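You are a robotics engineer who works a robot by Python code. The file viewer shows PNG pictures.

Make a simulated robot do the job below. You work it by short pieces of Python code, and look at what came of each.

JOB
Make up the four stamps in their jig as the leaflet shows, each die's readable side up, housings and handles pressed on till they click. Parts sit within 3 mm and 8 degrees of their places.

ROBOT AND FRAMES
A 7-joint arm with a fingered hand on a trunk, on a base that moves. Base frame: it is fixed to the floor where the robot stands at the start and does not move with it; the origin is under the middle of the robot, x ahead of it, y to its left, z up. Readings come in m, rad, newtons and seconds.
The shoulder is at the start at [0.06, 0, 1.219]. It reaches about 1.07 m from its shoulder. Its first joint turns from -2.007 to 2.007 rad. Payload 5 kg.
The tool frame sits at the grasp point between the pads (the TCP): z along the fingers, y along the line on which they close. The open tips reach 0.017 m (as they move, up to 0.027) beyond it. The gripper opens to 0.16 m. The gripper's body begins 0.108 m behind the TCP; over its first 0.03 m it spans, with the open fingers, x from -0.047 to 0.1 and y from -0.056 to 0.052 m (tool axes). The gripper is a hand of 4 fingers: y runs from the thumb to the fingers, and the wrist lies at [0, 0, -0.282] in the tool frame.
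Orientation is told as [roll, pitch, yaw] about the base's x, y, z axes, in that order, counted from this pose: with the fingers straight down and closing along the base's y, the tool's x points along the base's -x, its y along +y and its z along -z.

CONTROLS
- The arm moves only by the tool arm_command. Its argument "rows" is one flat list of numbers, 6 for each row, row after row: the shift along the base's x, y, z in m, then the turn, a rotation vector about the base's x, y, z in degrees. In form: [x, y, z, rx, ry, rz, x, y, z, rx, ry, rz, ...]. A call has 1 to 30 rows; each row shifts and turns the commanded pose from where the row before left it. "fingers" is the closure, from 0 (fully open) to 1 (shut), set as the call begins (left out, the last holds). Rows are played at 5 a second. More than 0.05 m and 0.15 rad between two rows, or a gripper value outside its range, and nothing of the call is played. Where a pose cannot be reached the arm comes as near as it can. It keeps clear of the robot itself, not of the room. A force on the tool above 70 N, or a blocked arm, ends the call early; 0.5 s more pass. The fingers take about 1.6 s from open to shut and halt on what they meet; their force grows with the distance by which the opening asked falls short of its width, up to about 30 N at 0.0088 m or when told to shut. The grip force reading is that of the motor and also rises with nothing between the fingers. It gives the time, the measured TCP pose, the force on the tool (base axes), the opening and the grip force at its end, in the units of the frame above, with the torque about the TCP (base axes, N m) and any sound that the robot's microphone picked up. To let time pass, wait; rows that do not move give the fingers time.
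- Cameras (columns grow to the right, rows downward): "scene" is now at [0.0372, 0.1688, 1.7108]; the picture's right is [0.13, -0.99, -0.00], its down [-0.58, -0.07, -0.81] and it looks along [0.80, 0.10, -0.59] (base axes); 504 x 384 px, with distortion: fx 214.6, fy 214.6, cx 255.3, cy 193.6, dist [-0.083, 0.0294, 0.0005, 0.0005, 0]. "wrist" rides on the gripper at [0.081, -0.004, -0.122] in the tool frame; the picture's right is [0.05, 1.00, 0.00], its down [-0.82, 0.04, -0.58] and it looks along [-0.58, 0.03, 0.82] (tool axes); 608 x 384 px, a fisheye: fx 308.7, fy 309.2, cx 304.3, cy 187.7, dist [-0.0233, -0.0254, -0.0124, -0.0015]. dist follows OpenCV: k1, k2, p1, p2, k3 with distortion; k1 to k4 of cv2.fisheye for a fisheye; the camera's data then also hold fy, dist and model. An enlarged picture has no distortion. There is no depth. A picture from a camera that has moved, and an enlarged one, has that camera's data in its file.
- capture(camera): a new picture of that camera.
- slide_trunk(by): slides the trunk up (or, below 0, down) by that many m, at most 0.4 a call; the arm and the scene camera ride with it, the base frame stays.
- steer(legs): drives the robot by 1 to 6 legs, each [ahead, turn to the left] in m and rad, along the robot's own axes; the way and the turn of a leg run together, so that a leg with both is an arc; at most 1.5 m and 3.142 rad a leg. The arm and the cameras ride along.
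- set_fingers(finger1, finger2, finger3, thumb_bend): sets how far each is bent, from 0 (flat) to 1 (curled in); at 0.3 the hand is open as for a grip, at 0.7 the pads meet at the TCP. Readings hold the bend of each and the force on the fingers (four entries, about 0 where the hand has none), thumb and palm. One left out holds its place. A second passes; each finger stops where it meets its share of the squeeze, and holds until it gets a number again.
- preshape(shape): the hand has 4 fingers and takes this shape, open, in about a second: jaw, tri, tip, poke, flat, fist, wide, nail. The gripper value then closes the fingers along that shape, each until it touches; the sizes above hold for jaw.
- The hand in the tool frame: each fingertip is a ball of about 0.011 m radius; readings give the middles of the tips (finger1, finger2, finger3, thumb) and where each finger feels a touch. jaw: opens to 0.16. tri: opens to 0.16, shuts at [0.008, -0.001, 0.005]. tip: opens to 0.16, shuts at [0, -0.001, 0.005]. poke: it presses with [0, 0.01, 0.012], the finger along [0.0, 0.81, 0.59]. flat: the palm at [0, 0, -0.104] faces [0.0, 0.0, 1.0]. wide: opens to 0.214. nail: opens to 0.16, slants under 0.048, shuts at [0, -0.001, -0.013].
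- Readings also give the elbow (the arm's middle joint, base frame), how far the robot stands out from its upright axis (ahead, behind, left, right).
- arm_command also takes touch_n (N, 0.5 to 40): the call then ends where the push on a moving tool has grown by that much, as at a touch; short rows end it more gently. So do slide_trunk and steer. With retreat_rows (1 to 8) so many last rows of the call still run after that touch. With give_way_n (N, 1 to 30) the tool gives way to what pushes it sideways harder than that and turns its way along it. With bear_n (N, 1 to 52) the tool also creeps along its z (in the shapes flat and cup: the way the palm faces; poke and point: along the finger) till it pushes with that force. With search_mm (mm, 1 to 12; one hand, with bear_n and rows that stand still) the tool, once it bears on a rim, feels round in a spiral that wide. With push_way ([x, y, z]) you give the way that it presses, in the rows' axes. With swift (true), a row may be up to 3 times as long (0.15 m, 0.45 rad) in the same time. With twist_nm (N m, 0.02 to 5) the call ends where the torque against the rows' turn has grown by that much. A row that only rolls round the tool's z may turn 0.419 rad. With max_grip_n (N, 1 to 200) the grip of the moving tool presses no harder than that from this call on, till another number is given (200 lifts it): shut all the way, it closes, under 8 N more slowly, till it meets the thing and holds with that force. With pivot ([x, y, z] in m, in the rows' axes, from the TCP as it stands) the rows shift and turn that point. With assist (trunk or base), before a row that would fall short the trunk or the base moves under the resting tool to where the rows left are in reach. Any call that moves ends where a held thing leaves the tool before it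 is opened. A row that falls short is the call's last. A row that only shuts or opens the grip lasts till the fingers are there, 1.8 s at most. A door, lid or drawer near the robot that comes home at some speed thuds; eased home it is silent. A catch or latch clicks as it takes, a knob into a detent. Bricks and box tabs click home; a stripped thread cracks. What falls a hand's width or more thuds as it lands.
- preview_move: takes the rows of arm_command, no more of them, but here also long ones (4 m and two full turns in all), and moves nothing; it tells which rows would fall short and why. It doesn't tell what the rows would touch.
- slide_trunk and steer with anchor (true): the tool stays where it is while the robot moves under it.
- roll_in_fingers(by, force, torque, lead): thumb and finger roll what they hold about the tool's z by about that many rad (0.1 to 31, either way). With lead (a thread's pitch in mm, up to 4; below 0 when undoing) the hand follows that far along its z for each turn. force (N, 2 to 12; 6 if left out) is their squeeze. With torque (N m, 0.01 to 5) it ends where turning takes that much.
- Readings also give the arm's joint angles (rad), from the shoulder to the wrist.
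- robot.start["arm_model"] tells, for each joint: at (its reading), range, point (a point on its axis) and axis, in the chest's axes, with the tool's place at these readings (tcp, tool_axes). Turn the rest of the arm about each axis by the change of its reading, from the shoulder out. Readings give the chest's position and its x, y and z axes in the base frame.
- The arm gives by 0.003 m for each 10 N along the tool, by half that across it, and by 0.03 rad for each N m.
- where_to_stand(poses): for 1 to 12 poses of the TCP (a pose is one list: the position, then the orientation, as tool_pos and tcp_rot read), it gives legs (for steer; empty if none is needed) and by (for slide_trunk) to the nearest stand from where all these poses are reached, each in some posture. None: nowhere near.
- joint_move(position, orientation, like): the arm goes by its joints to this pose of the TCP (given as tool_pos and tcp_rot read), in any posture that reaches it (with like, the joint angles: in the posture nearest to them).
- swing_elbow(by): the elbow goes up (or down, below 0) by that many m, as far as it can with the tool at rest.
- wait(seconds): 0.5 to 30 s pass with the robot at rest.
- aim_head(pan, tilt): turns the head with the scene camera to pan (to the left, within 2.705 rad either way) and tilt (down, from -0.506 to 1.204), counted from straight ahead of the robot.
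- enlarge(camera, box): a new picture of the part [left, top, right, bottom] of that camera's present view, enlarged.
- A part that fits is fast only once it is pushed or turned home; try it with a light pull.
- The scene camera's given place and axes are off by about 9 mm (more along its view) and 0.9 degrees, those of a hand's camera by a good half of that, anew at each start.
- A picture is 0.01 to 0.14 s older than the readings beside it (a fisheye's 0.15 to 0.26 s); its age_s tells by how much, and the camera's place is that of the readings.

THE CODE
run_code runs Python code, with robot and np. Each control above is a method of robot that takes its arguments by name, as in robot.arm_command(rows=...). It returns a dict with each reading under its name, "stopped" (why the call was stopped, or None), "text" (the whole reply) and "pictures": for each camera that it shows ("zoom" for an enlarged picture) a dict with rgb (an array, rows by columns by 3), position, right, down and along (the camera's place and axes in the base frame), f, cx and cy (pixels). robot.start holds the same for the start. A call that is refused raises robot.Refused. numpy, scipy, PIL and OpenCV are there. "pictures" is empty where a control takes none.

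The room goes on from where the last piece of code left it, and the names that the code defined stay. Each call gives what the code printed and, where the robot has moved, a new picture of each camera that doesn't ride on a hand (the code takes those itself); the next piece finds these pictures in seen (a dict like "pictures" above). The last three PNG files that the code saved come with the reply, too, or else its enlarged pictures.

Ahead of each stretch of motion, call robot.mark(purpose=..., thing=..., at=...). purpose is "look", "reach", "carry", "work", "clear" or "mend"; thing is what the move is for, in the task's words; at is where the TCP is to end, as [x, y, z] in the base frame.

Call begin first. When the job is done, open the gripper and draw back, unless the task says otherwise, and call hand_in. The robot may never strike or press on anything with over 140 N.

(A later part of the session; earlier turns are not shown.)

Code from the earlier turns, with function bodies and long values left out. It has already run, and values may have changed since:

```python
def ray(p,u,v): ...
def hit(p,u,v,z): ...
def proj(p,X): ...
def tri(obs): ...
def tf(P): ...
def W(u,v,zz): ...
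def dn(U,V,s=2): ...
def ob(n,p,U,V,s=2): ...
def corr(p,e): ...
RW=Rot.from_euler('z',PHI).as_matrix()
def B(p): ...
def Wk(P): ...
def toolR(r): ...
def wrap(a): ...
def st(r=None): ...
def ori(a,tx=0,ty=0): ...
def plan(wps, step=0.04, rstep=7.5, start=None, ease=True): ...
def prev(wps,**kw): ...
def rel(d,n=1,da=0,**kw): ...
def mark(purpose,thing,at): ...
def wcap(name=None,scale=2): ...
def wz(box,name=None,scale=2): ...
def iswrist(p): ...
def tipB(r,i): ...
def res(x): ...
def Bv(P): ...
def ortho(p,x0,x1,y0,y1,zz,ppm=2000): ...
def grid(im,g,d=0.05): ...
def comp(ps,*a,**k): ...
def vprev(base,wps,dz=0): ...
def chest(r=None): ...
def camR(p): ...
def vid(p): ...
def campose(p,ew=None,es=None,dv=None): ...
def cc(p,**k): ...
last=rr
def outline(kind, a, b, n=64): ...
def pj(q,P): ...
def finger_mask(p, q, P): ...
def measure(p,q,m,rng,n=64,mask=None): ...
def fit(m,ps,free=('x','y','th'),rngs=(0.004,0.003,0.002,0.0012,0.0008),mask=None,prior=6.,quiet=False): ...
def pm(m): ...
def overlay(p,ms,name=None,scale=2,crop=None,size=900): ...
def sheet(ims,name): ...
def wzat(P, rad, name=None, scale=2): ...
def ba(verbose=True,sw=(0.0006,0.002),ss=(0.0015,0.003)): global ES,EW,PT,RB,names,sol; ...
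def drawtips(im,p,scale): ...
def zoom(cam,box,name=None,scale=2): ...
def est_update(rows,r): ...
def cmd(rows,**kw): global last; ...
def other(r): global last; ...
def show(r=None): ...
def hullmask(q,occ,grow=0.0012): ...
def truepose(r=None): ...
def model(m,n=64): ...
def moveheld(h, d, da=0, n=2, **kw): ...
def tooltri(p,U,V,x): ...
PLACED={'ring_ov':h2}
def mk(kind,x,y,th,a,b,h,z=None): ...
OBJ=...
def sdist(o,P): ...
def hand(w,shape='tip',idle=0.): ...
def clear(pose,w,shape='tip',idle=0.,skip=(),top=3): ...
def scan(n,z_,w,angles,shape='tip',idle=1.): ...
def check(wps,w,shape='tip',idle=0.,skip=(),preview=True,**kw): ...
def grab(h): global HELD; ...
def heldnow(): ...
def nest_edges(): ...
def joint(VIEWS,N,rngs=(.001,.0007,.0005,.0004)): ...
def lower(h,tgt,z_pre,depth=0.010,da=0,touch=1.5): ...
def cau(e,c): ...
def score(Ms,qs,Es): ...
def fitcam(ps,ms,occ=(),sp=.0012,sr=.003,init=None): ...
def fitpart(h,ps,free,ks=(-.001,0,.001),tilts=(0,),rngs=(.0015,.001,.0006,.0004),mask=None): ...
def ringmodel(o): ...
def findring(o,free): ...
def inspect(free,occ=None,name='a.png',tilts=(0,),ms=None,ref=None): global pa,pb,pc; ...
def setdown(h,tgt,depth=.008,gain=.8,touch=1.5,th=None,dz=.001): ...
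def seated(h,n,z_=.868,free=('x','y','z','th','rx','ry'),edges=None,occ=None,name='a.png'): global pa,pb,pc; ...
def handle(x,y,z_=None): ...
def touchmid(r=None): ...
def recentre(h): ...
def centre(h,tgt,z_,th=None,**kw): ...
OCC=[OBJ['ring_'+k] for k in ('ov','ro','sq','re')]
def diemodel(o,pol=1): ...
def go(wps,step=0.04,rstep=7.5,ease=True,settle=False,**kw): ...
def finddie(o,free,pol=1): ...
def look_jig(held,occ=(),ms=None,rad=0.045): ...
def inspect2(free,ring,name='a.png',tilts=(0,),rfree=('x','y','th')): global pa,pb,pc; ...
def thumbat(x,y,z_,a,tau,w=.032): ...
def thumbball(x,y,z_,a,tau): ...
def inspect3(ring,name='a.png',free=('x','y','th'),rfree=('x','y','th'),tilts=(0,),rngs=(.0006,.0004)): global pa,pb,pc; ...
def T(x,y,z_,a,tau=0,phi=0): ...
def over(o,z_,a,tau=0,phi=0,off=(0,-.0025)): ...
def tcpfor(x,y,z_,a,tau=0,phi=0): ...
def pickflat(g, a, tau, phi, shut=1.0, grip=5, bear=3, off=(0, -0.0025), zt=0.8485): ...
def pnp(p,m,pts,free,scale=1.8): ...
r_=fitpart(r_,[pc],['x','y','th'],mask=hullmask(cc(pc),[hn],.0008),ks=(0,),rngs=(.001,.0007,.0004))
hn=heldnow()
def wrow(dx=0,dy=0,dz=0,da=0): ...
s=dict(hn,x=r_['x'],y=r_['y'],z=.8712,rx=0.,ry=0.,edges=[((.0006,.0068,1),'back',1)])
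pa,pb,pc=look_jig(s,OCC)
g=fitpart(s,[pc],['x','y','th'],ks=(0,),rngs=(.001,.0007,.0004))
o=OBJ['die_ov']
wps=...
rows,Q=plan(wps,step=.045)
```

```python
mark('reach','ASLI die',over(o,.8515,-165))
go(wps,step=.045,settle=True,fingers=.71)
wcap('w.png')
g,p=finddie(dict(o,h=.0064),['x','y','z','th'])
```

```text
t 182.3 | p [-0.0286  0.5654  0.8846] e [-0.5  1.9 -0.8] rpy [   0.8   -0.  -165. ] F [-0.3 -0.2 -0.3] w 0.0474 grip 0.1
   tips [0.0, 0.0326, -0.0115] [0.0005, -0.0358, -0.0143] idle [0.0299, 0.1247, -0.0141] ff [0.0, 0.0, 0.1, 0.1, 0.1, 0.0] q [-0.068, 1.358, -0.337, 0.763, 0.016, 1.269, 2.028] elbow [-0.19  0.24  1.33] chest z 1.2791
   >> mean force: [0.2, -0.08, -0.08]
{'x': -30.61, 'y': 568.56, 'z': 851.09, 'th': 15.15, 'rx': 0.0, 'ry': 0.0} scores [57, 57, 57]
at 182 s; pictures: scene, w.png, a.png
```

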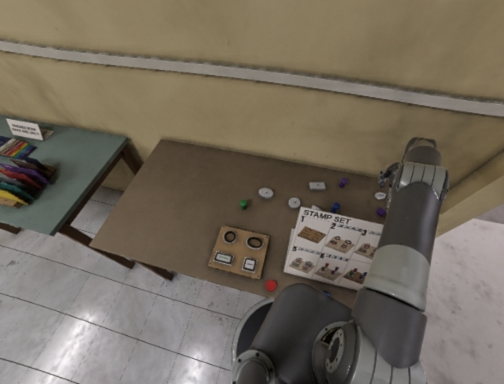

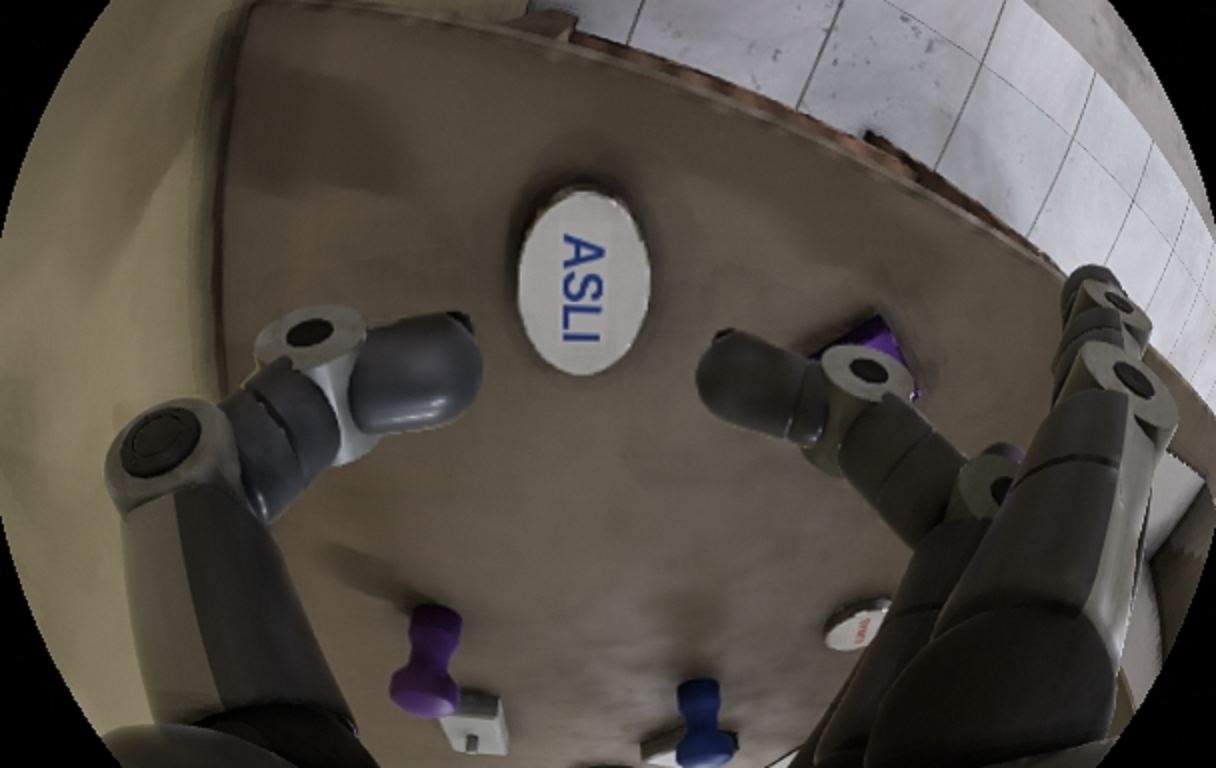

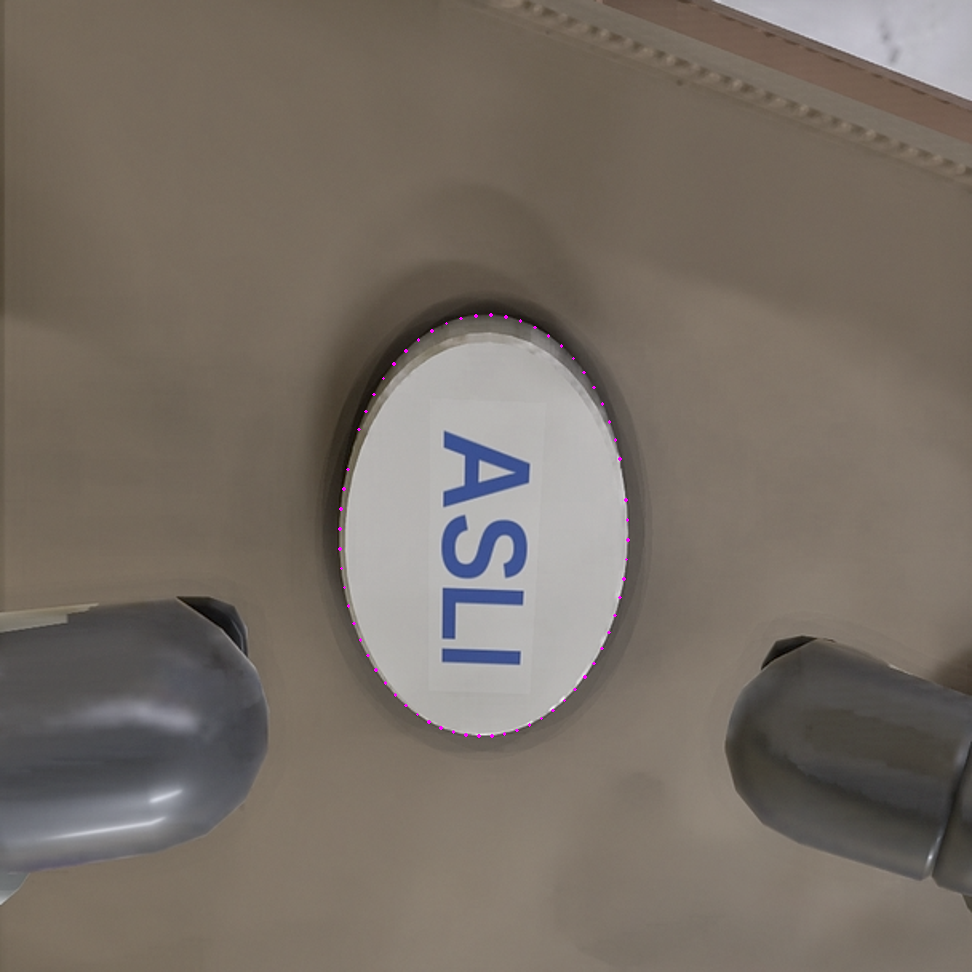

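```python
pp=wzat((-.032,.473,.856),.05); m=dict(OBJ['pad_sq'],rx=0.,ry=0.,edges=[((0,'h',1),'all',0),((0,0.,1),'front',0)])
ps_=zoom('scene',[358,180,408,230]); 
overlay(pp,[m],'b.png',scale=1.5); overlay(ps_,[m,g],'c.png',scale=1.8)
t=over(g,.8521,g['th']-180,.8,0,off=(0,-.0018)); print(t,clear(t,.046,'nail',0,skip=('die_ov',),top=2))
```

```text
(np.float64(-0.03013634667315274), np.float64(0.5668238480414427), 0.8521, -164.84840387575196, np.float64(-0.7721901194676114), np.float64(-0.20909906598690503)) [(3.5, 'pad_sq', 'idle'), (28.9, 'wall', 'thumb')]
at 182 s; pictures: b.png, c.png
```

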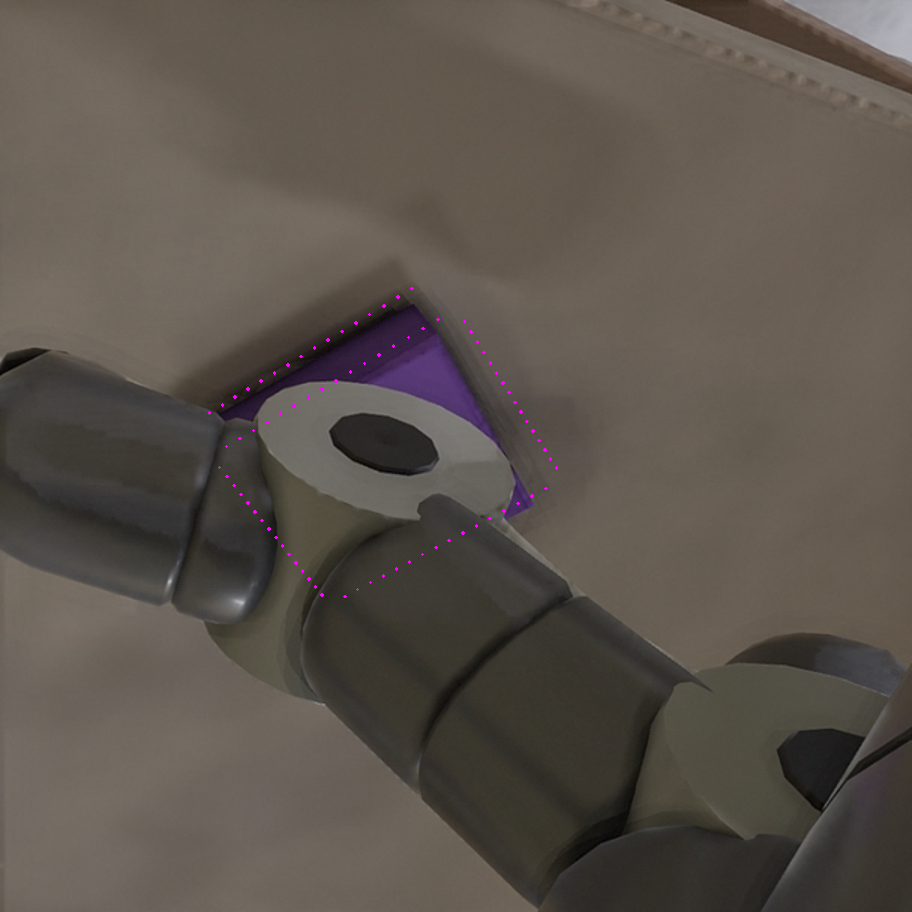

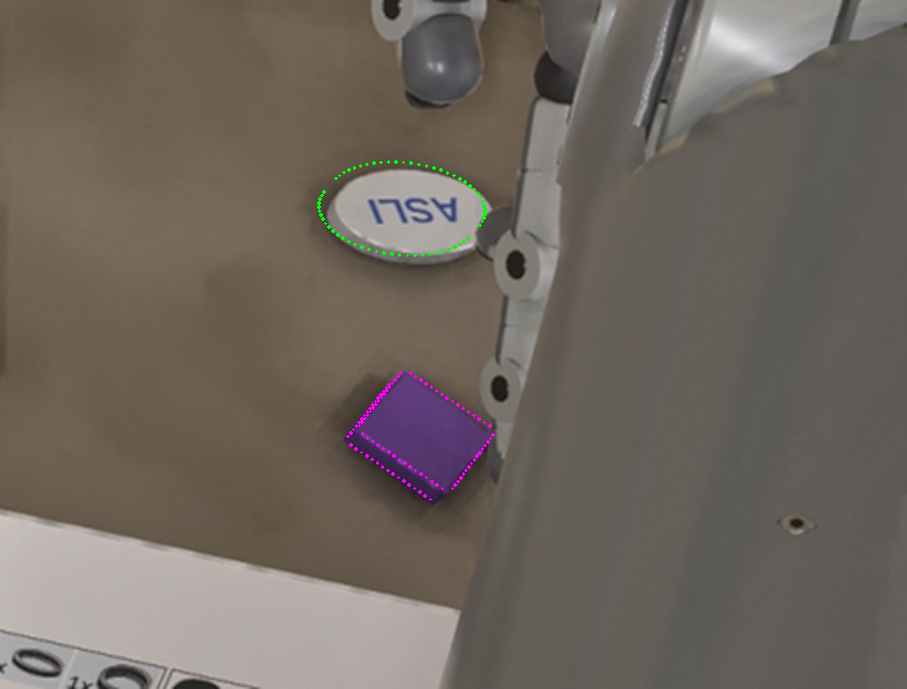

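```python
OBJ['pad_sq'].update(x=-.0335,y=.476)
def descend(t,step=.009):
    p0=st()[0]; t=tuple(t)
    return go([(t[0],t[1],t[2]+(p0[2]-t[2])*.4)+t[3:],t],step=step,settle=True)
def inhand(g):
    pt,Rt=truepose(); o_=Rt.inv().apply(np.array([g['x'],g['y'],g['z']])-pt)*1e3; print('part in hand',o_,'turn',wrap(g['th']-Rt.as_euler('xyz',degrees=True)[2]) if False else (g['th']-Rt.as_euler('xyz',degrees=True)[2])); return o_
descend(t)
g2,p=finddie(dict(g),['x','y','z','th']); inhand(g2)
```

```text
t 183.8 | p [-0.0303  0.5668  0.8525] e [-0.6  0.1  1.3] rpy [   0.8   -0.  -164.8] F [-1.   0.   0.1] w 0.0474 grip 0.1
   tips [0.0, 0.0326, -0.0115] [0.0005, -0.0358, -0.0143] idle [0.0299, 0.1247, -0.0141] ff [0.1, 0.0, 0.0, 0.0, 0.0, 0.0] q [-0.061, 1.422, -0.333, 0.712, 0.028, 1.246, 2.046] elbow [-0.19  0.25  1.3 ] chest z 1.2791
   >> mean force: [0.35, -0.42, 0.14]
{'x': -30.82, 'y': 568.52, 'z': 851.2, 'th': 15.28, 'rx': 0.0, 'ry': 0.0} scores [56, 56, 56]
part in hand [ 0.0415 -1.7715 -1.3206] turn 180.12597957508197
at 184 s; pictures: scene, a.png
```

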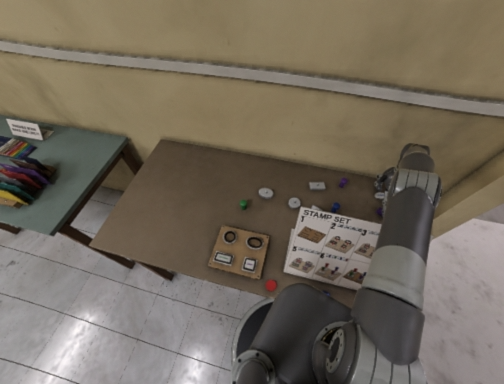

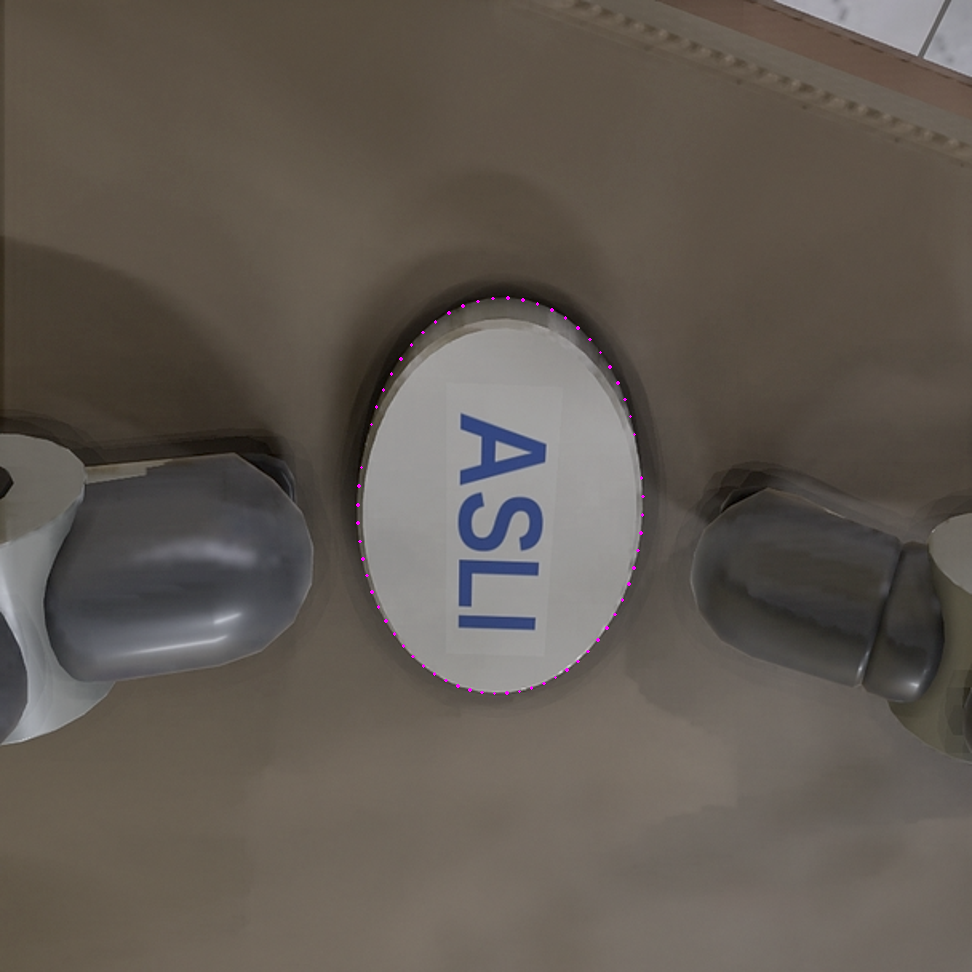

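```python
cmd([[0]*6],fingers=.9,max_grip_n=5)
other(robot.set_fingers(finger1=0,finger3=0))
print(last['bend'],last['fingertips'])
g2,p=finddie(dict(g2),['x','y','z','th']); inhand(g2)
```

```text
t 184.9 | p [-0.0304  0.5666  0.8529] e [-0.1 -1.   1.3] rpy [   0.8   -0.  -164.8] F [ 0.2 -1.1  2.9] w 0.0279 grip 5.3
   tips [0.0006, 0.0238, -0.0114] [-0.0011, -0.0268, -0.0143] idle [0.0311, 0.1146, -0.0072] ff [0.1, 2.9, 2.3, 0.0, 2.9, 0.0] q [-0.061, 1.422, -0.335, 0.71, 0.026, 1.251, 2.044] elbow [-0.19  0.25  1.3 ] chest z 1.2791
   >> mean force: [-0.04, -0.01, 0.25]
   >> touch: [-, [0.0005, 0.0178, -0.0019], [-0.0304, 0.1097, -0.0019], [0.0004, -0.0188, -0.0021]]
t 185.9 | p [-0.0305  0.5665  0.853 ] e [-0.5 -0.4  0.7] rpy [   0.8   -0.1 -164.8] F [0.4 0.2 2.3] w 0.1328 grip 4.3
   tips [0.0006, 0.0238, -0.0114] [-0.0011, -0.0268, -0.0143] idle [0.0297, 0.1168, -0.009] ff [0.0, 4.8, 0.1, 0.1, 4.4, 0.0] q [-0.061, 1.422, -0.333, 0.712, 0.028, 1.248, 2.044] elbow [-0.19  0.25  1.3 ] chest z 1.2791
   >> mean force: [-0.36, 0.34, 2.32]
   >> touch: [-, [0.0003, 0.0173, -0.0022], -, [-0.0001, -0.0198, -0.002]]
[0.08, 0.69, 0.04, 0.53] [[0.0297, 0.1168, -0.009], [0.0006, 0.0238, -0.0114], [-0.0305, 0.1218, -0.0118], [-0.0011, -0.0268, -0.0143]]
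{'x': -30.96, 'y': 568.07, 'z': 850.88, 'th': 15.46, 'rx': 0.0, 'ry': 0.0} scores [43, 43, 43]
part in hand [ 0.0711 -1.6533 -2.1249] turn 180.2998279901398
at 186 s; pictures: scene, a.png
```

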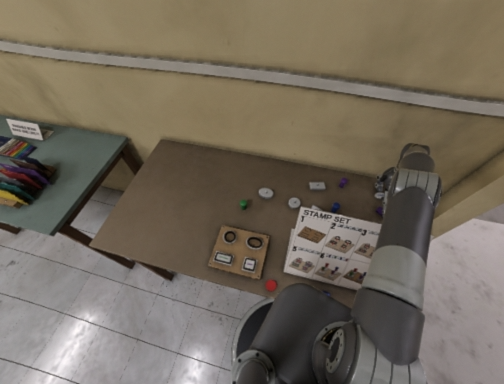

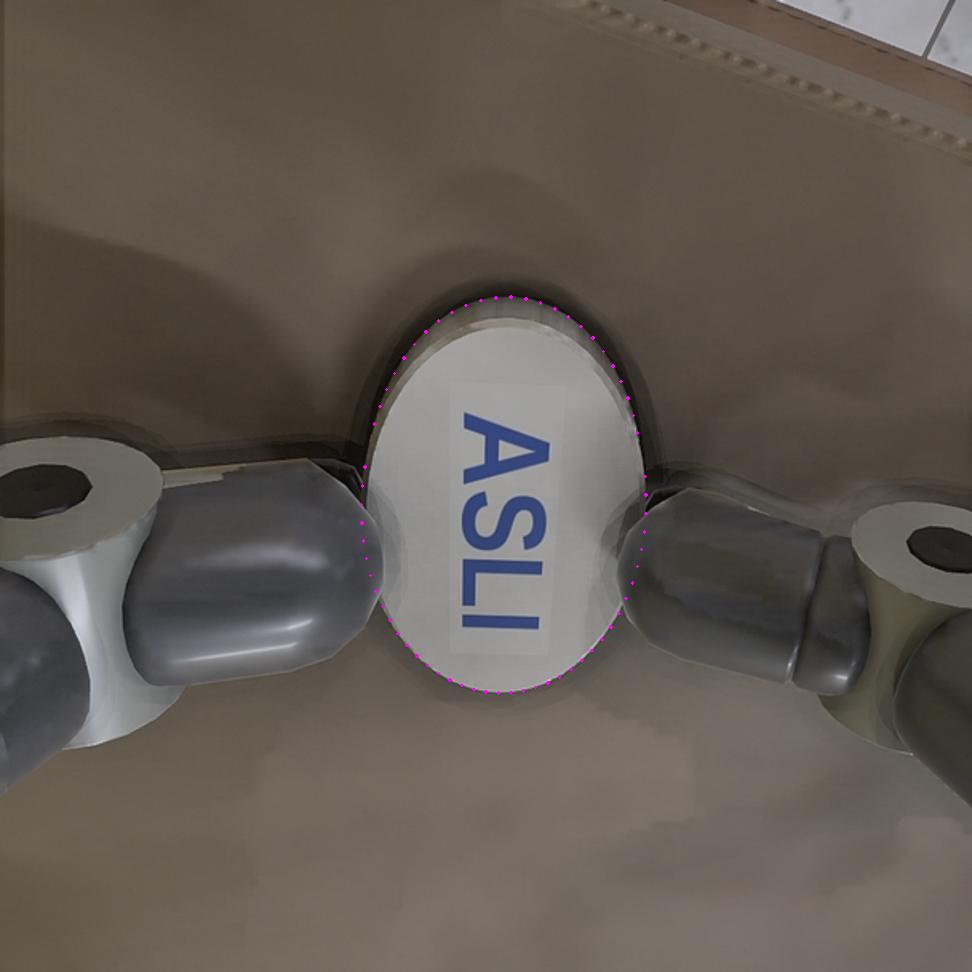

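```python
grab(g2); OBJ.pop('die_ov',None)
n=PLACED['ring_ov']
mark('carry','ASLI die',(n['x'],n['y'],.881))
cmd([[0,0,.002,0,0,0],[0,0,.006,0,0,0],[0,0,.008,0,0,0],[0,0,.008,0,0,0]])
h=heldnow(); pc=wzat((h['x'],h['y'],h['z']+.003),.055); h=fitpart(h,[pc],['x','y','z','th','ry']); overlay(pc,[h],'a.png',scale=1.6); inhand(h)
p0=truepose()[0]
aa=-164.8+(n['th']-180-(g2['th']-360))+0; print(aa)
wps=[T(p0[0]-.02,p0[1]-.008,.912,-162,.8),T(-.14,.53,.94,-140,.8),T(-.40,.485,.94,-85,.8),T(-.535,.40,.935,-45,.8),T(-.57,.27,.915,-14,.8),tcpfor(n['x'],n['y'],.891,-2.3,.8)]
check(wps,.03,'nail',.4,step=.035,rstep=7)
```

```text
in hand [ 0.0711 -1.6533 -2.1249] [   0.8293   -0.0624 -179.701 ]
t 187.1 | p [-0.0305  0.5667  0.877 ] e [-0.3  0.8  0.1] rpy [   0.8   -0.1 -164.8] F [-0.2  0.2 -0.2] w 0.1329 grip 4.1
   tips [0.0006, 0.0238, -0.0114] [-0.0011, -0.0268, -0.0143] idle [0.0297, 0.1168, -0.009] ff [0.1, 4.1, 0.1, 0.1, 4.1, 0.0] q [-0.068, 1.375, -0.339, 0.749, 0.023, 1.264, 2.033] elbow [-0.19  0.25  1.32] chest z 1.2791
   >> touch: [-, [-0.0008, 0.0167, -0.002], -, [0.0004, -0.0184, -0.0018]]
{'x': -30.91, 'y': 568.29, 'z': 874.91, 'th': 15.43, 'rx': 0.0, 'ry': -0.1} scores [43, 43, 43]
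part in hand [-0.0429 -1.7022 -2.1098] turn 180.27217404857015
-2.5767863078709183
27 rows; [('ring_ov', (13.6, 'finger', [-0.571, 0.191, 0.893, -2.3])), ('pad_sq', (17.1, 'idle', [-0.031, 0.567, 0.877, -164.837])), ('nest_ov', (20.0, 'finger', [-0.571, 0.191, 0.893, -2.3])), ('ring_sq', (24.9, 'thumb', [-0.571, 0.191, 0.893, -2.3]))]
every row is in reach
at 187 s; pictures: scene, a.png
```

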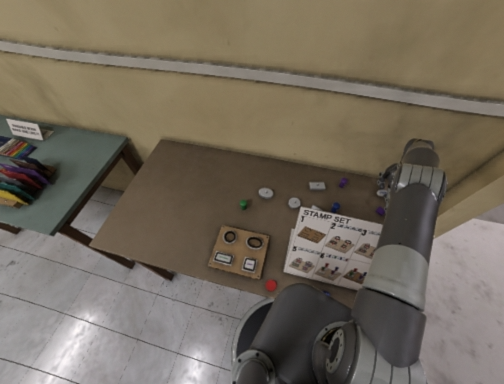

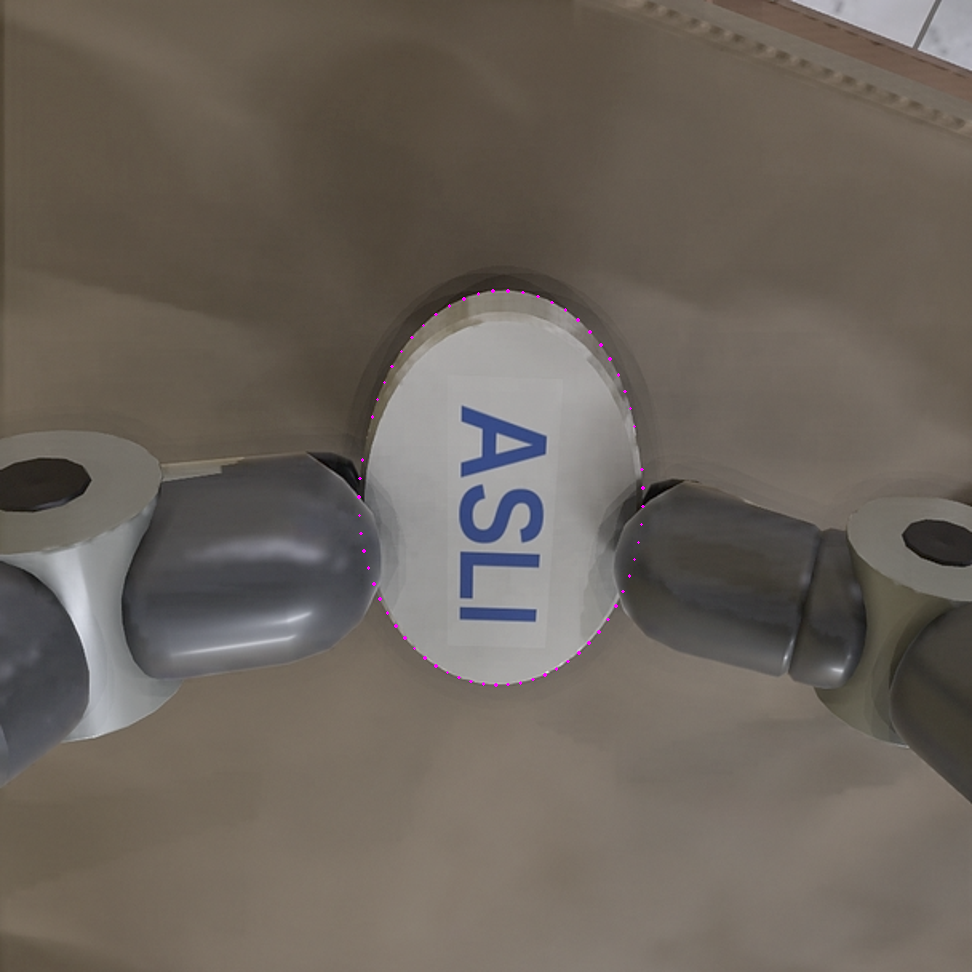

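```python
grab(h)
wps[-1]=tcpfor(n['x'],n['y'],.8885,-2.3,.8)
go(wps,step=.035,rstep=7,settle=True)
print({k:v for k,v in n.items() if k!='edges'})
rg=ringmodel(dict(n,z=.868))
wcap('w.png')
if last['finger forces'][1]>.5:
    h,r_=inspect3(rg,rngs=(.0008,.0005,.0004))
```

```text
in hand [-0.0429 -1.7022 -2.1098] [   0.7991   -0.1715 -179.7302]
t 193.0 | p [-0.5709  0.191   0.8902] e [ 0.  -0.6 -1.1] rpy [ 0.8 -0.  -2.3] F [ 0.7 -0.6 -0.5] w 0.1329 grip 3.4
   tips [0.0006, 0.0238, -0.0114] [-0.0011, -0.0268, -0.0143] idle [0.0297, 0.1168, -0.009] ff [0.1, 3.7, 0.0, 0.0, 3.7, 0.1] q [-0.885, 0.731, 0.159, 2.176, -0.555, 0.298, 1.131] elbow [-0.46  0.11  1.54] chest z 1.2789
   >> mean force: [0.29, -0.03, -0.55]
   >> touch: [-, [0.0014, 0.0173, -0.002], -, [0.0006, -0.0191, -0.0017]]
{'kind': 'e', 'x': -0.5710174701551589, 'y': 0.189606220342006, 'z': 0.8673601309420222, 'h': 0.011922263076361928, 'th': -2.3162283416199285, 'a': 0.06394250483334174, 'b': 0.0436187631366619, 'wall': 0.003, 'n': 123, 'med': 0.18152978976988932, 'w1': 0.005556155502312774, 'h1': 0.00685433616318954, 'w2': 0.006961480370383776, 'h2': 0.0, 'w3': 0.0, 'h3': 0.011, 'hs': 0.012491333718419024, 'rx': 0.2684678795813707, 'ry': -0.9718842023659494}
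cam dv mm [-0.37  0.33 -2.35] mrad [ 0.1 -2.1 -1.8] scores [245, 245, 245]
held {'x': -571.38, 'y': 189.71, 'z': 885.69} 177.83
{'x': -571.65, 'y': 189.69, 'z': 885.69, 'th': 177.81, 'rx': 0.05, 'ry': 0.03} scores [38]
{'x': -570.96, 'y': 189.75, 'z': 868.0, 'th': -0.1, 'rx': 0.0, 'ry': 0.0} scores [22]
at 193 s; pictures: scene, w.png, a.png
```

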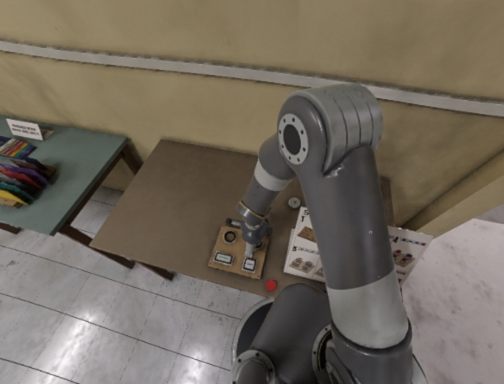

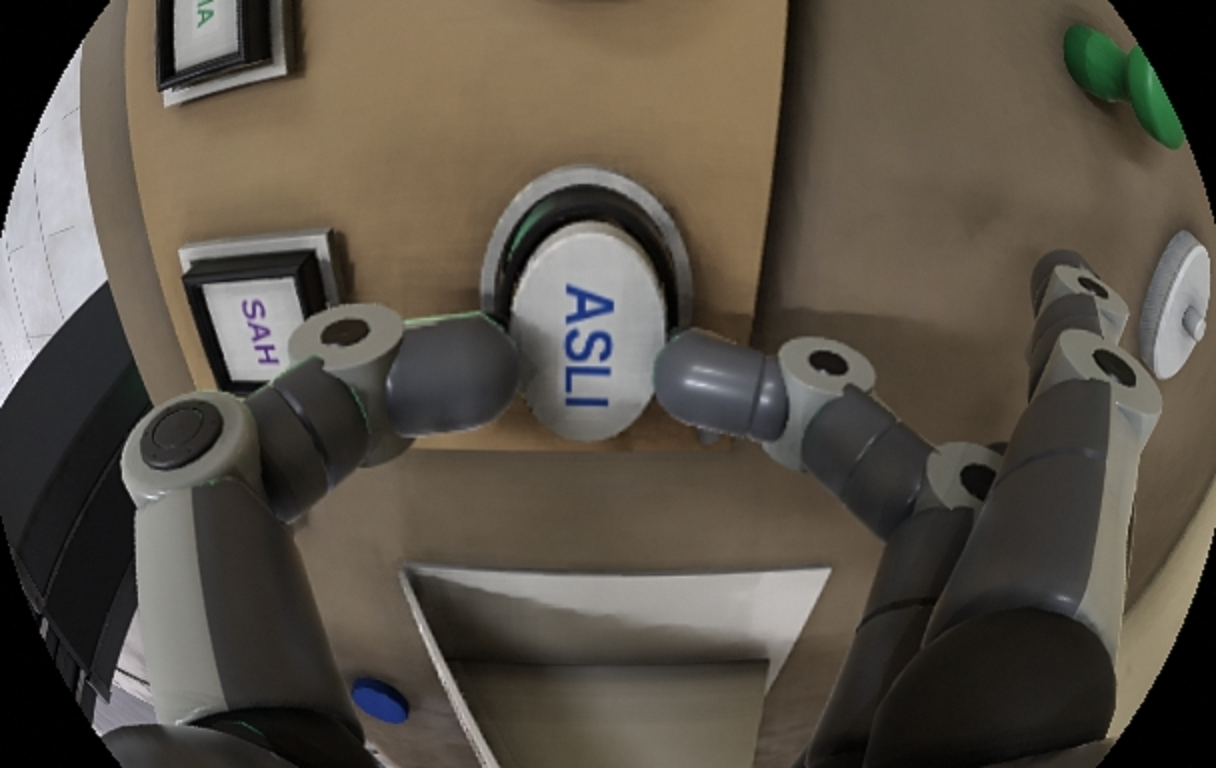

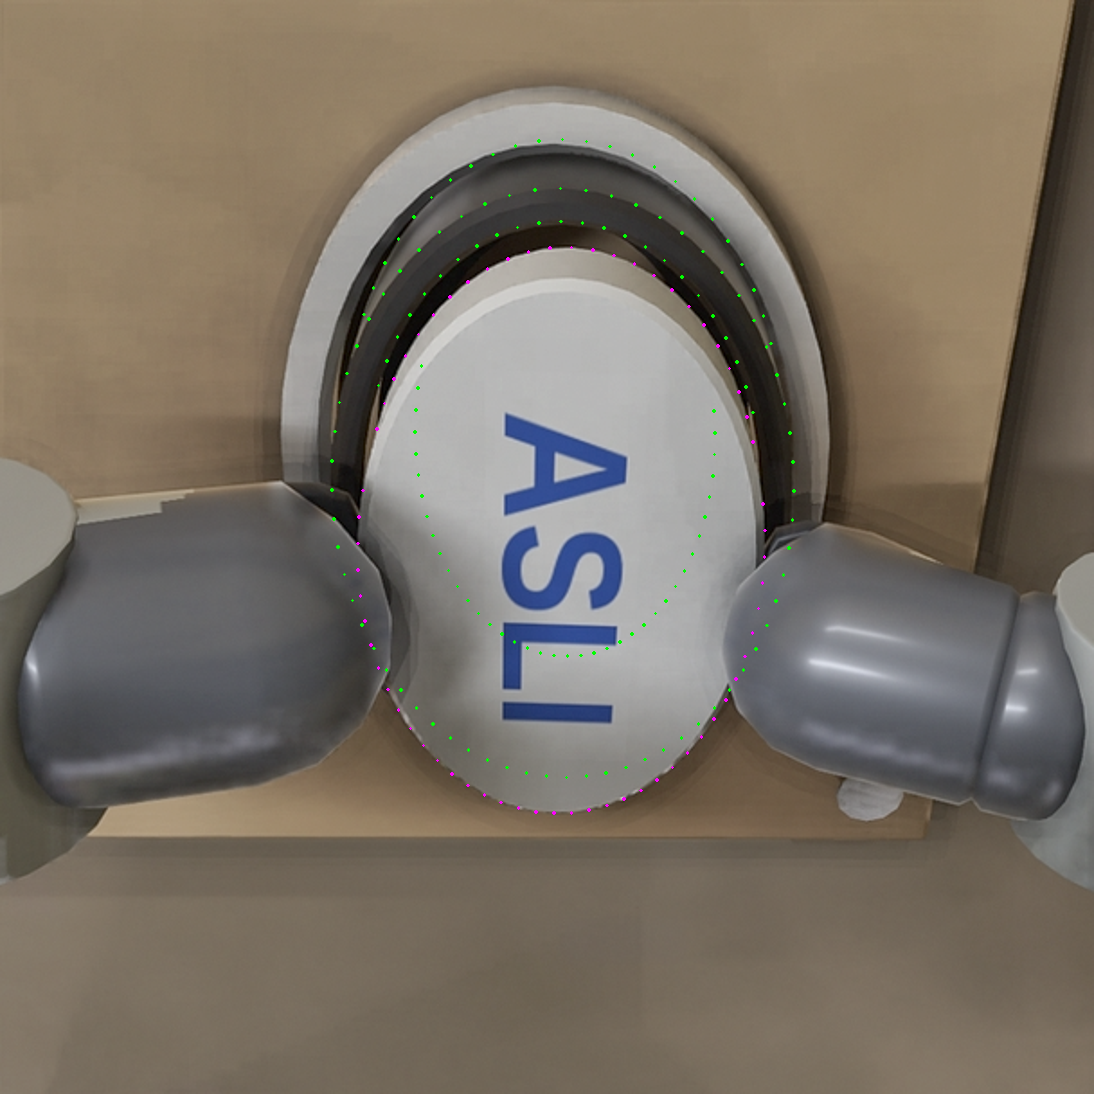

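```python
setdown(h,(r_['x'],r_['y']),depth=.010,gain=.9,touch=1.5,th=179.2,dz=.0012)
h,r2=inspect3(r_)
```

```text
in hand [-0.3106 -1.7293 -2.1087] [   0.7992   -0.1713 -179.7446]
t 195.6 | p [-0.5706  0.1914  0.8809] e [-0.6  1.2  1.2] rpy [ 0.8 -0.3 -1.2] F [0.1 0.2 1. ] w 0.1328 grip 4.4
   tips [0.0006, 0.0238, -0.0114] [-0.0011, -0.0268, -0.0143] idle [0.0297, 0.1168, -0.009] ff [0.0, 4.3, 0.1, 0.0, 5.3, 0.1] q [-0.89, 0.752, 0.15, 2.171, -0.564, 0.281, 1.122] elbow [-0.46  0.11  1.54] chest z 1.2789
   >> touch: [-, [0.0014, 0.0173, -0.0014], -, [0.0007, -0.0185, -0.0012]]
   >> stopped in row 9: the force on the tool changed by as much as was asked; the commanded pose now lies on the row's line, as far along as the tool got
cam dv mm [ 0.3   0.01 -0.97] mrad [-0.5 -0.6  1.3] scores [239, 239, 239]
held {'x': -570.59, 'y': 189.76, 'z': 877.78} 179.15
{'x': -570.48, 'y': 189.82, 'z': 877.78, 'th': 179.08, 'rx': -0.03, 'ry': -0.15} scores [39]
{'x': -570.87, 'y': 189.77, 'z': 868.0, 'th': 0.04, 'rx': 0.0, 'ry': 0.0} scores [29]
at 196 s; pictures: scene, a.png
```

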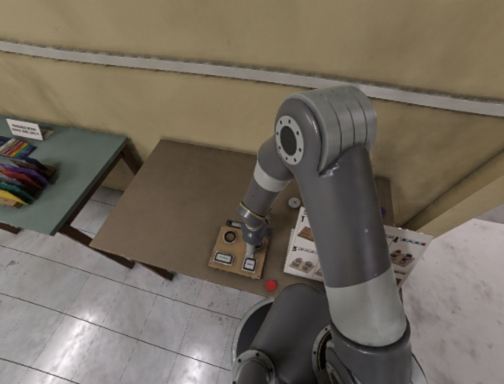

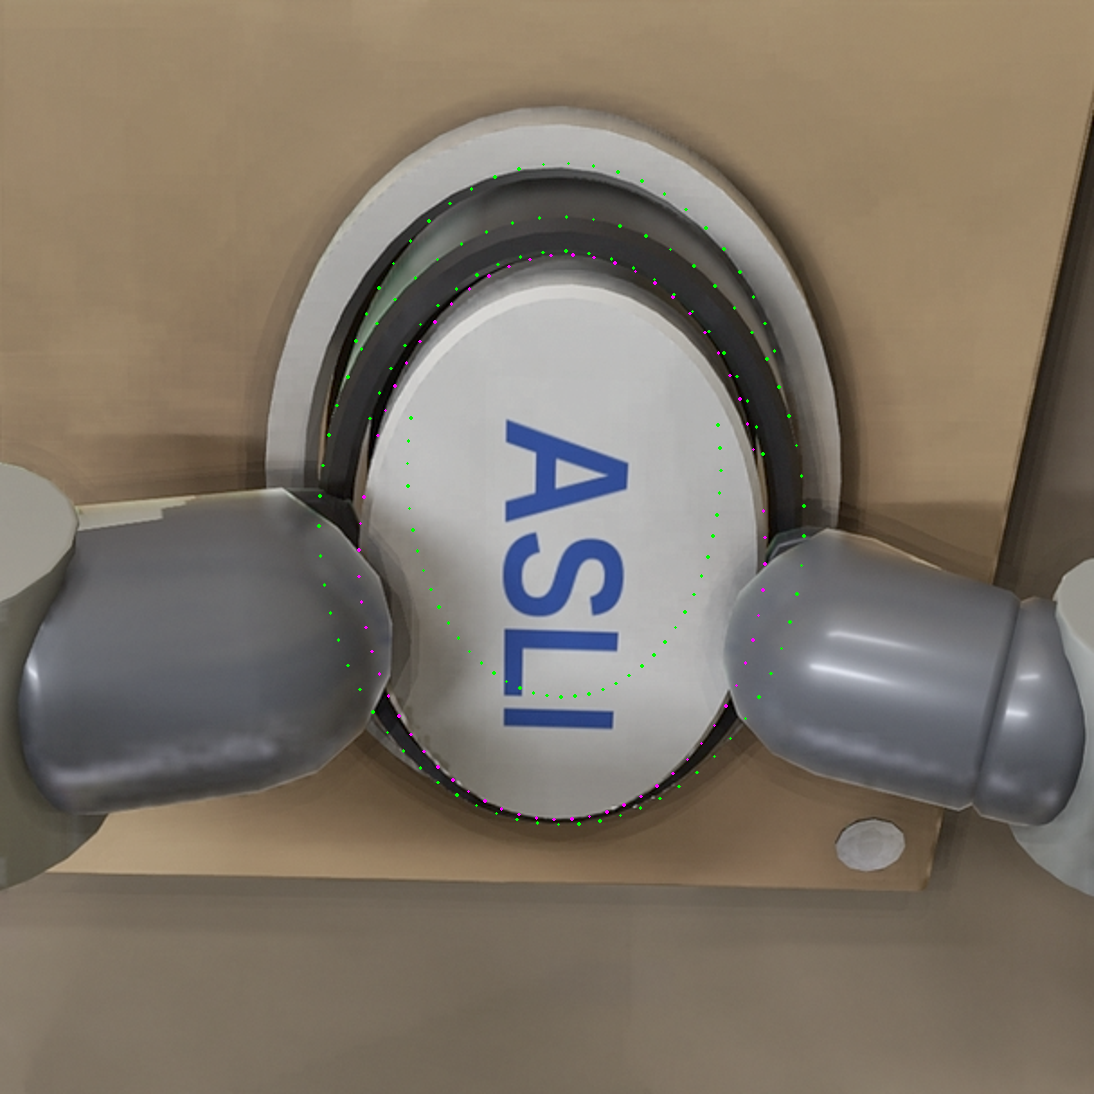

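```python
mark('clear','ASLI die',(h['x'],h['y'],.89))
cmd([wrow(dz=.0004),wrow(dz=.0002),wrow(dz=.0002),wrow(dz=.0003),wrow(dz=.003),wrow(dz=.004)],fingers=.70)
def checkdie(name,h,r_):
    global pa,pb,pc
    s=dict(h,x=r_['x'],y=r_['y'],z=.8712,rx=0.,ry=0.,edges=[((.0006,.0068,1),'back',1)])
    pa,pb,pc=look_jig(s,OCC); g=fitpart(s,[pc],['x','y','th'],ks=(0,),rngs=(.001,.0007,.0004)); overlay(pc,[g],'a.png',scale=1.8); PLACED[name]=g; return g
g=checkdie('die_ov',h,r2); PLACED['ring_ov']=dict(r2)
o=OBJ['die_ro']; n=PLACED['ring_ro']
for a in range(-60,150,15): print(a,clear(over(o,.852,a,.8),.048,'nail',0,skip=('die_ro',),top=2),clear(over(o,.852,a,.8),.032,'nail',1,skip=('die_ro',),top=1),'| place',a-25,clear(over(n,.881,a-25,.8),.048,'nail',0,skip=('ring_ro',),top=1),clear(over(n,.881,a-25,.8),.032,'nail',1,skip=('ring_ro',),top=1))
```

```text
t 198.1 | p [-0.5701  0.191   0.8887] e [ 1.6 -2.  -0.6] rpy [ 0.8 -0.3 -1.2] F [ 0.3 -0.5 -0.7] w 0.0485 grip 0.1
   tips [0.0006, 0.0353, -0.0117] [-0.0001, -0.0368, -0.0145] idle [0.0302, 0.1256, -0.0155] ff [0.0, 0.1, 0.0, 0.1, 0.0, 0.0] q [-0.881, 0.73, 0.159, 2.183, -0.562, 0.295, 1.114] elbow [-0.46  0.11  1.55] chest z 1.2789
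cam dv mm [ 1.07  0.44 -1.16] mrad [-0.2 -0.6  0.2] scores [292, 292, 293]
{'x': -570.61, 'y': 189.28, 'z': 871.2, 'th': 174.73, 'rx': 0.0, 'ry': 0.0} scores [18]
-60 [(6.6, 'pad_sq', 'idle'), (23.9, 'pad_re', 'idle')] [(3.5, 'pad_re', 'idle')] | place -85 [(5.9, 'ring_ov', 'idle')] [(-12.1, 'ring_ov', 'idle')]
-45 [(10.3, 'pad_sq', 'idle'), (32.2, 'leaf', 'thumb')] [(26.5, 'pad_re', 'idle')] | place -70 [(5.8, 'ring_ov', 'idle')] [(-12.1, 'ring_ov', 'idle')]
-30 [(11.3, 'pad_sq', 'idle'), (24.0, 'leaf', 'thumb')] [(25.8, 'pad_sq', 'idle')] | place -55 [(9.3, 'nest_ro', 'thumb')] [(-0.8, 'nest_ov', 'idle')]
-15 [(19.2, 'leaf', 'thumb'), (42.3, 'pad_sq', 'idle')] [(25.7, 'leaf', 'thumb')] | place -40 [(9.3, 'nest_ro', 'thumb')] [(7.4, 'jig', 'idle')]
0 [(17.6, 'leaf', 'thumb'), (30.3, 'han_ov', 'idle')] [(23.5, 'leaf', 'thumb')] | place -25 [(5.2, 'han_re', 'idle')] [(7.9, 'nest_ro', 'finger')]
15 [(9.8, 'han_ov', 'idle'), (19.2, 'leaf', 'thumb')] [(7.3, 'han_ov', 'idle')] | place -10 [(9.3, 'nest_ro', 'thumb')] [(7.9, 'nest_ro', 'finger')]
30 [(-10.3, 'han_ov', 'idle'), (24.0, 'leaf', 'thumb')] [(-14.9, 'han_ov', 'idle')] | place 5 [(2.5, 'han_re', 'idle')] [(7.9, 'nest_ro', 'finger')]
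45 [(-17.9, 'han_ov', 'idle'), (15.8, 'pad_re', 'thumb')] [(-20.5, 'han_ov', 'idle')] | place 20 [(9.3, 'nest_ro', 'thumb')] [(7.9, 'nest_ro', 'finger')]
60 [(-3.9, 'han_ov', 'idle'), (3.5, 'hou_sq', 'idle')] [(-3.2, 'han_ov', 'idle')] | place 35 [(9.3, 'nest_ro', 'thumb')] [(7.9, 'nest_ro', 'finger')]
75 [(-17.9, 'han_ov', 'idle'), (6.9, 'hou_sq', 'idle')] [(-28.4, 'han_ov', 'idle')] | place 50 [(9.3, 'nest_ro', 'thumb')] [(7.9, 'nest_ro', 'finger')]
90 [(-5.7, 'han_ov', 'idle'), (3.5, 'hou_sq', 'idle')] [(-8.4, 'han_ov', 'idle')] | place 65 [(9.3, 'nest_ro', 'thumb')] [(7.9, 'nest_ro', 'finger')]
105 [(9.0, 'hou_sq', 'idle'), (14.4, 'leaf', 'idle')] [(14.4, 'han_ov', 'idle')] | place 80 [(9.4, 'nest_ro', 'thumb')] [(7.9, 'nest_ro', 'finger')]
120 [(0.8, 'leaf', 'idle'), (31.5, 'hou_sq', 'idle')] [(-5.2, 'leaf', 'idle')] | place 95 [(9.4, 'nest_ro', 'thumb')] [(7.9, 'nest_ro', 'finger')]
135 [(-9.6, 'leaf', 'idle'), (49.0, 'pad_re', 'thumb')] [(-8.6, 'leaf', 'idle')] | place 110 [(9.4, 'nest_ro', 'finger')] [(7.9, 'nest_ro', 'finger')]
at 198 s; pictures: scene, a.png
```

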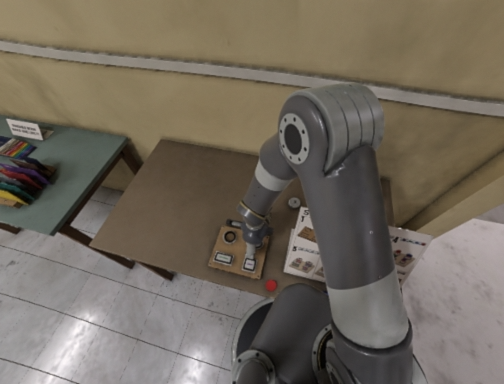

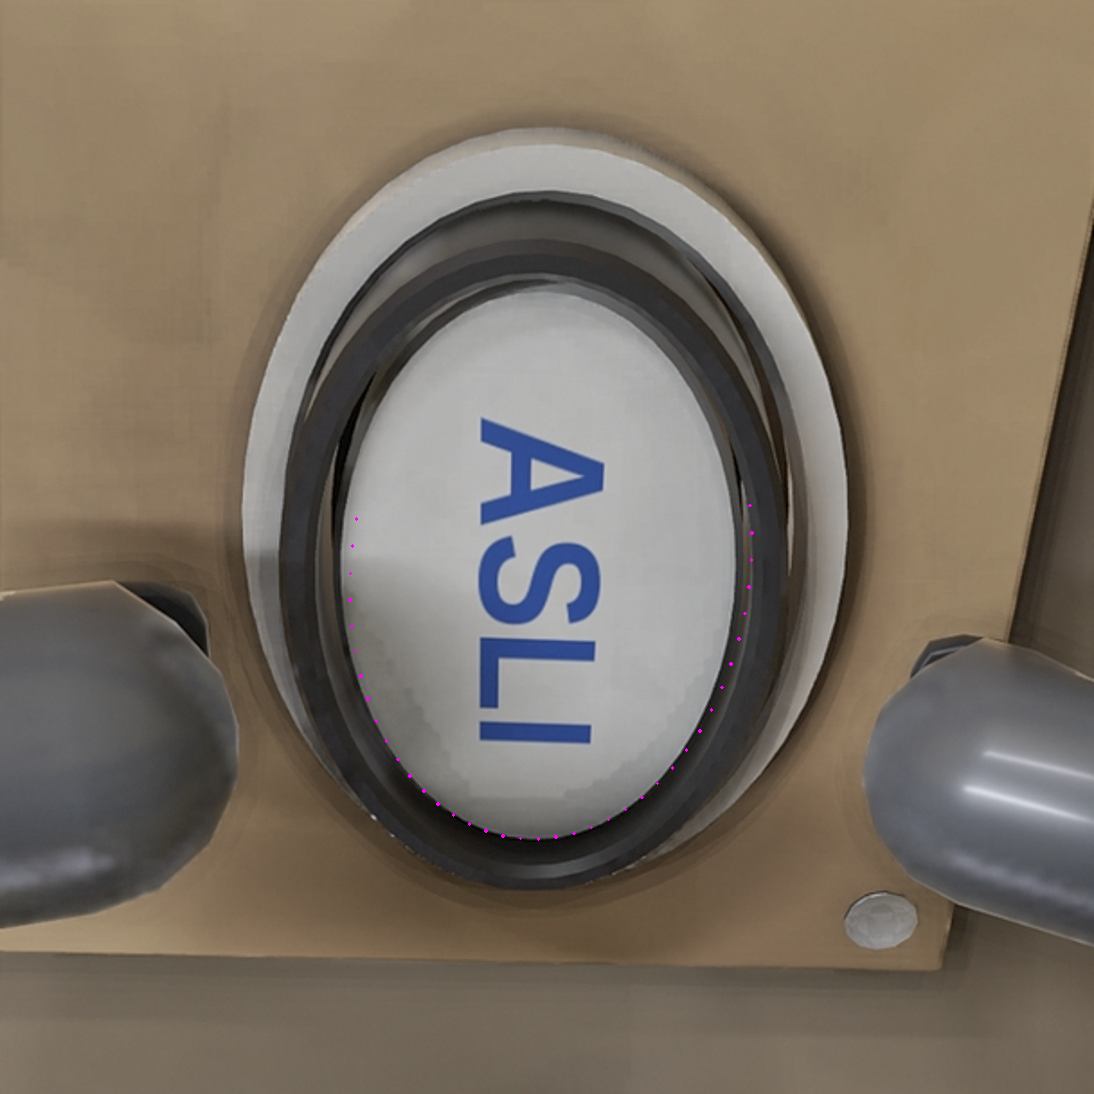

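```python
r2=fitpart(dict(r2,y=.1885),[pc],['x','y','th'],rngs=(.0012,.0008,.0005)); PLACED['ring_ov']=dict(r2)
g=fitpart(dict(g,y=r2['y'],th=179.5),[pc],['x','y','th'],ks=(0,),rngs=(.0007,.0004)); PLACED['die_ov']=g; overlay(pc,[g,r2],'b.png',scale=1.5)
wps=[T(-.572,.205,.915,-2,.8),T(-.565,.31,.94,-4,.8),T(-.47,.41,.945,-8,.8),T(-.30,.42,.94,-11,.8),T(-.19,.388,.92,-12,.8),over(o,.885,-12,.8)]
check(wps,.048,'nail',0.,skip=('die_ro',),step=.045)
mark('reach','LUNAS die',over(o,.852,-12))
go(wps,step=.045,settle=True)
wcap('w.png')
g,p=finddie(dict(o,h=.0064),['x','y','z'])
```

```text
{'x': -570.93, 'y': 188.31, 'z': 868.0, 'th': 0.26, 'rx': 0.0, 'ry': 0.0} scores [36, 36, 36]
{'x': -570.68, 'y': 188.2, 'z': 871.2, 'th': 179.52, 'rx': 0.0, 'ry': 0.0} scores [28]
16 rows; [('ring_ov', (12.7, 'thumb', [-0.57, 0.191, 0.889, -1.18])), ('ring_sq', (16.4, 'thumb', [-0.57, 0.191, 0.889, -1.18])), ('nest_ov', (17.3, 'thumb', [-0.57, 0.191, 0.889, -1.18])), ('jig', (20.7, 'finger', [-0.57, 0.191, 0.889, -1.18]))]
every row is in reach
t 201.7 | p [-0.167   0.3804  0.8848] e [-1.1 -0.2 -0.5] rpy [  0.8   0.1 -11.9] F [ 0.7  0.2 -0.2] w 0.0485 grip 0.1
   tips [0.0006, 0.0353, -0.0117] [-0.0001, -0.0368, -0.0145] idle [0.0302, 0.1256, -0.0155] ff [0.0, 0.0, 0.0, 0.1, 0.0, 0.0] q [0.138, 0.864, 0.232, 1.857, -0.527, 0.524, 0.138] elbow [-0.16  0.17  1.5 ] chest z 1.2786
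   >> mean force: [0.07, 0.39, -0.18]
{'x': -168.29, 'y': 376.38, 'z': 851.61, 'th': 24.85, 'rx': 0.0, 'ry': 0.0} scores [56, 56, 56]
at 202 s; pictures: scene, b.png, w.png, a.png
```

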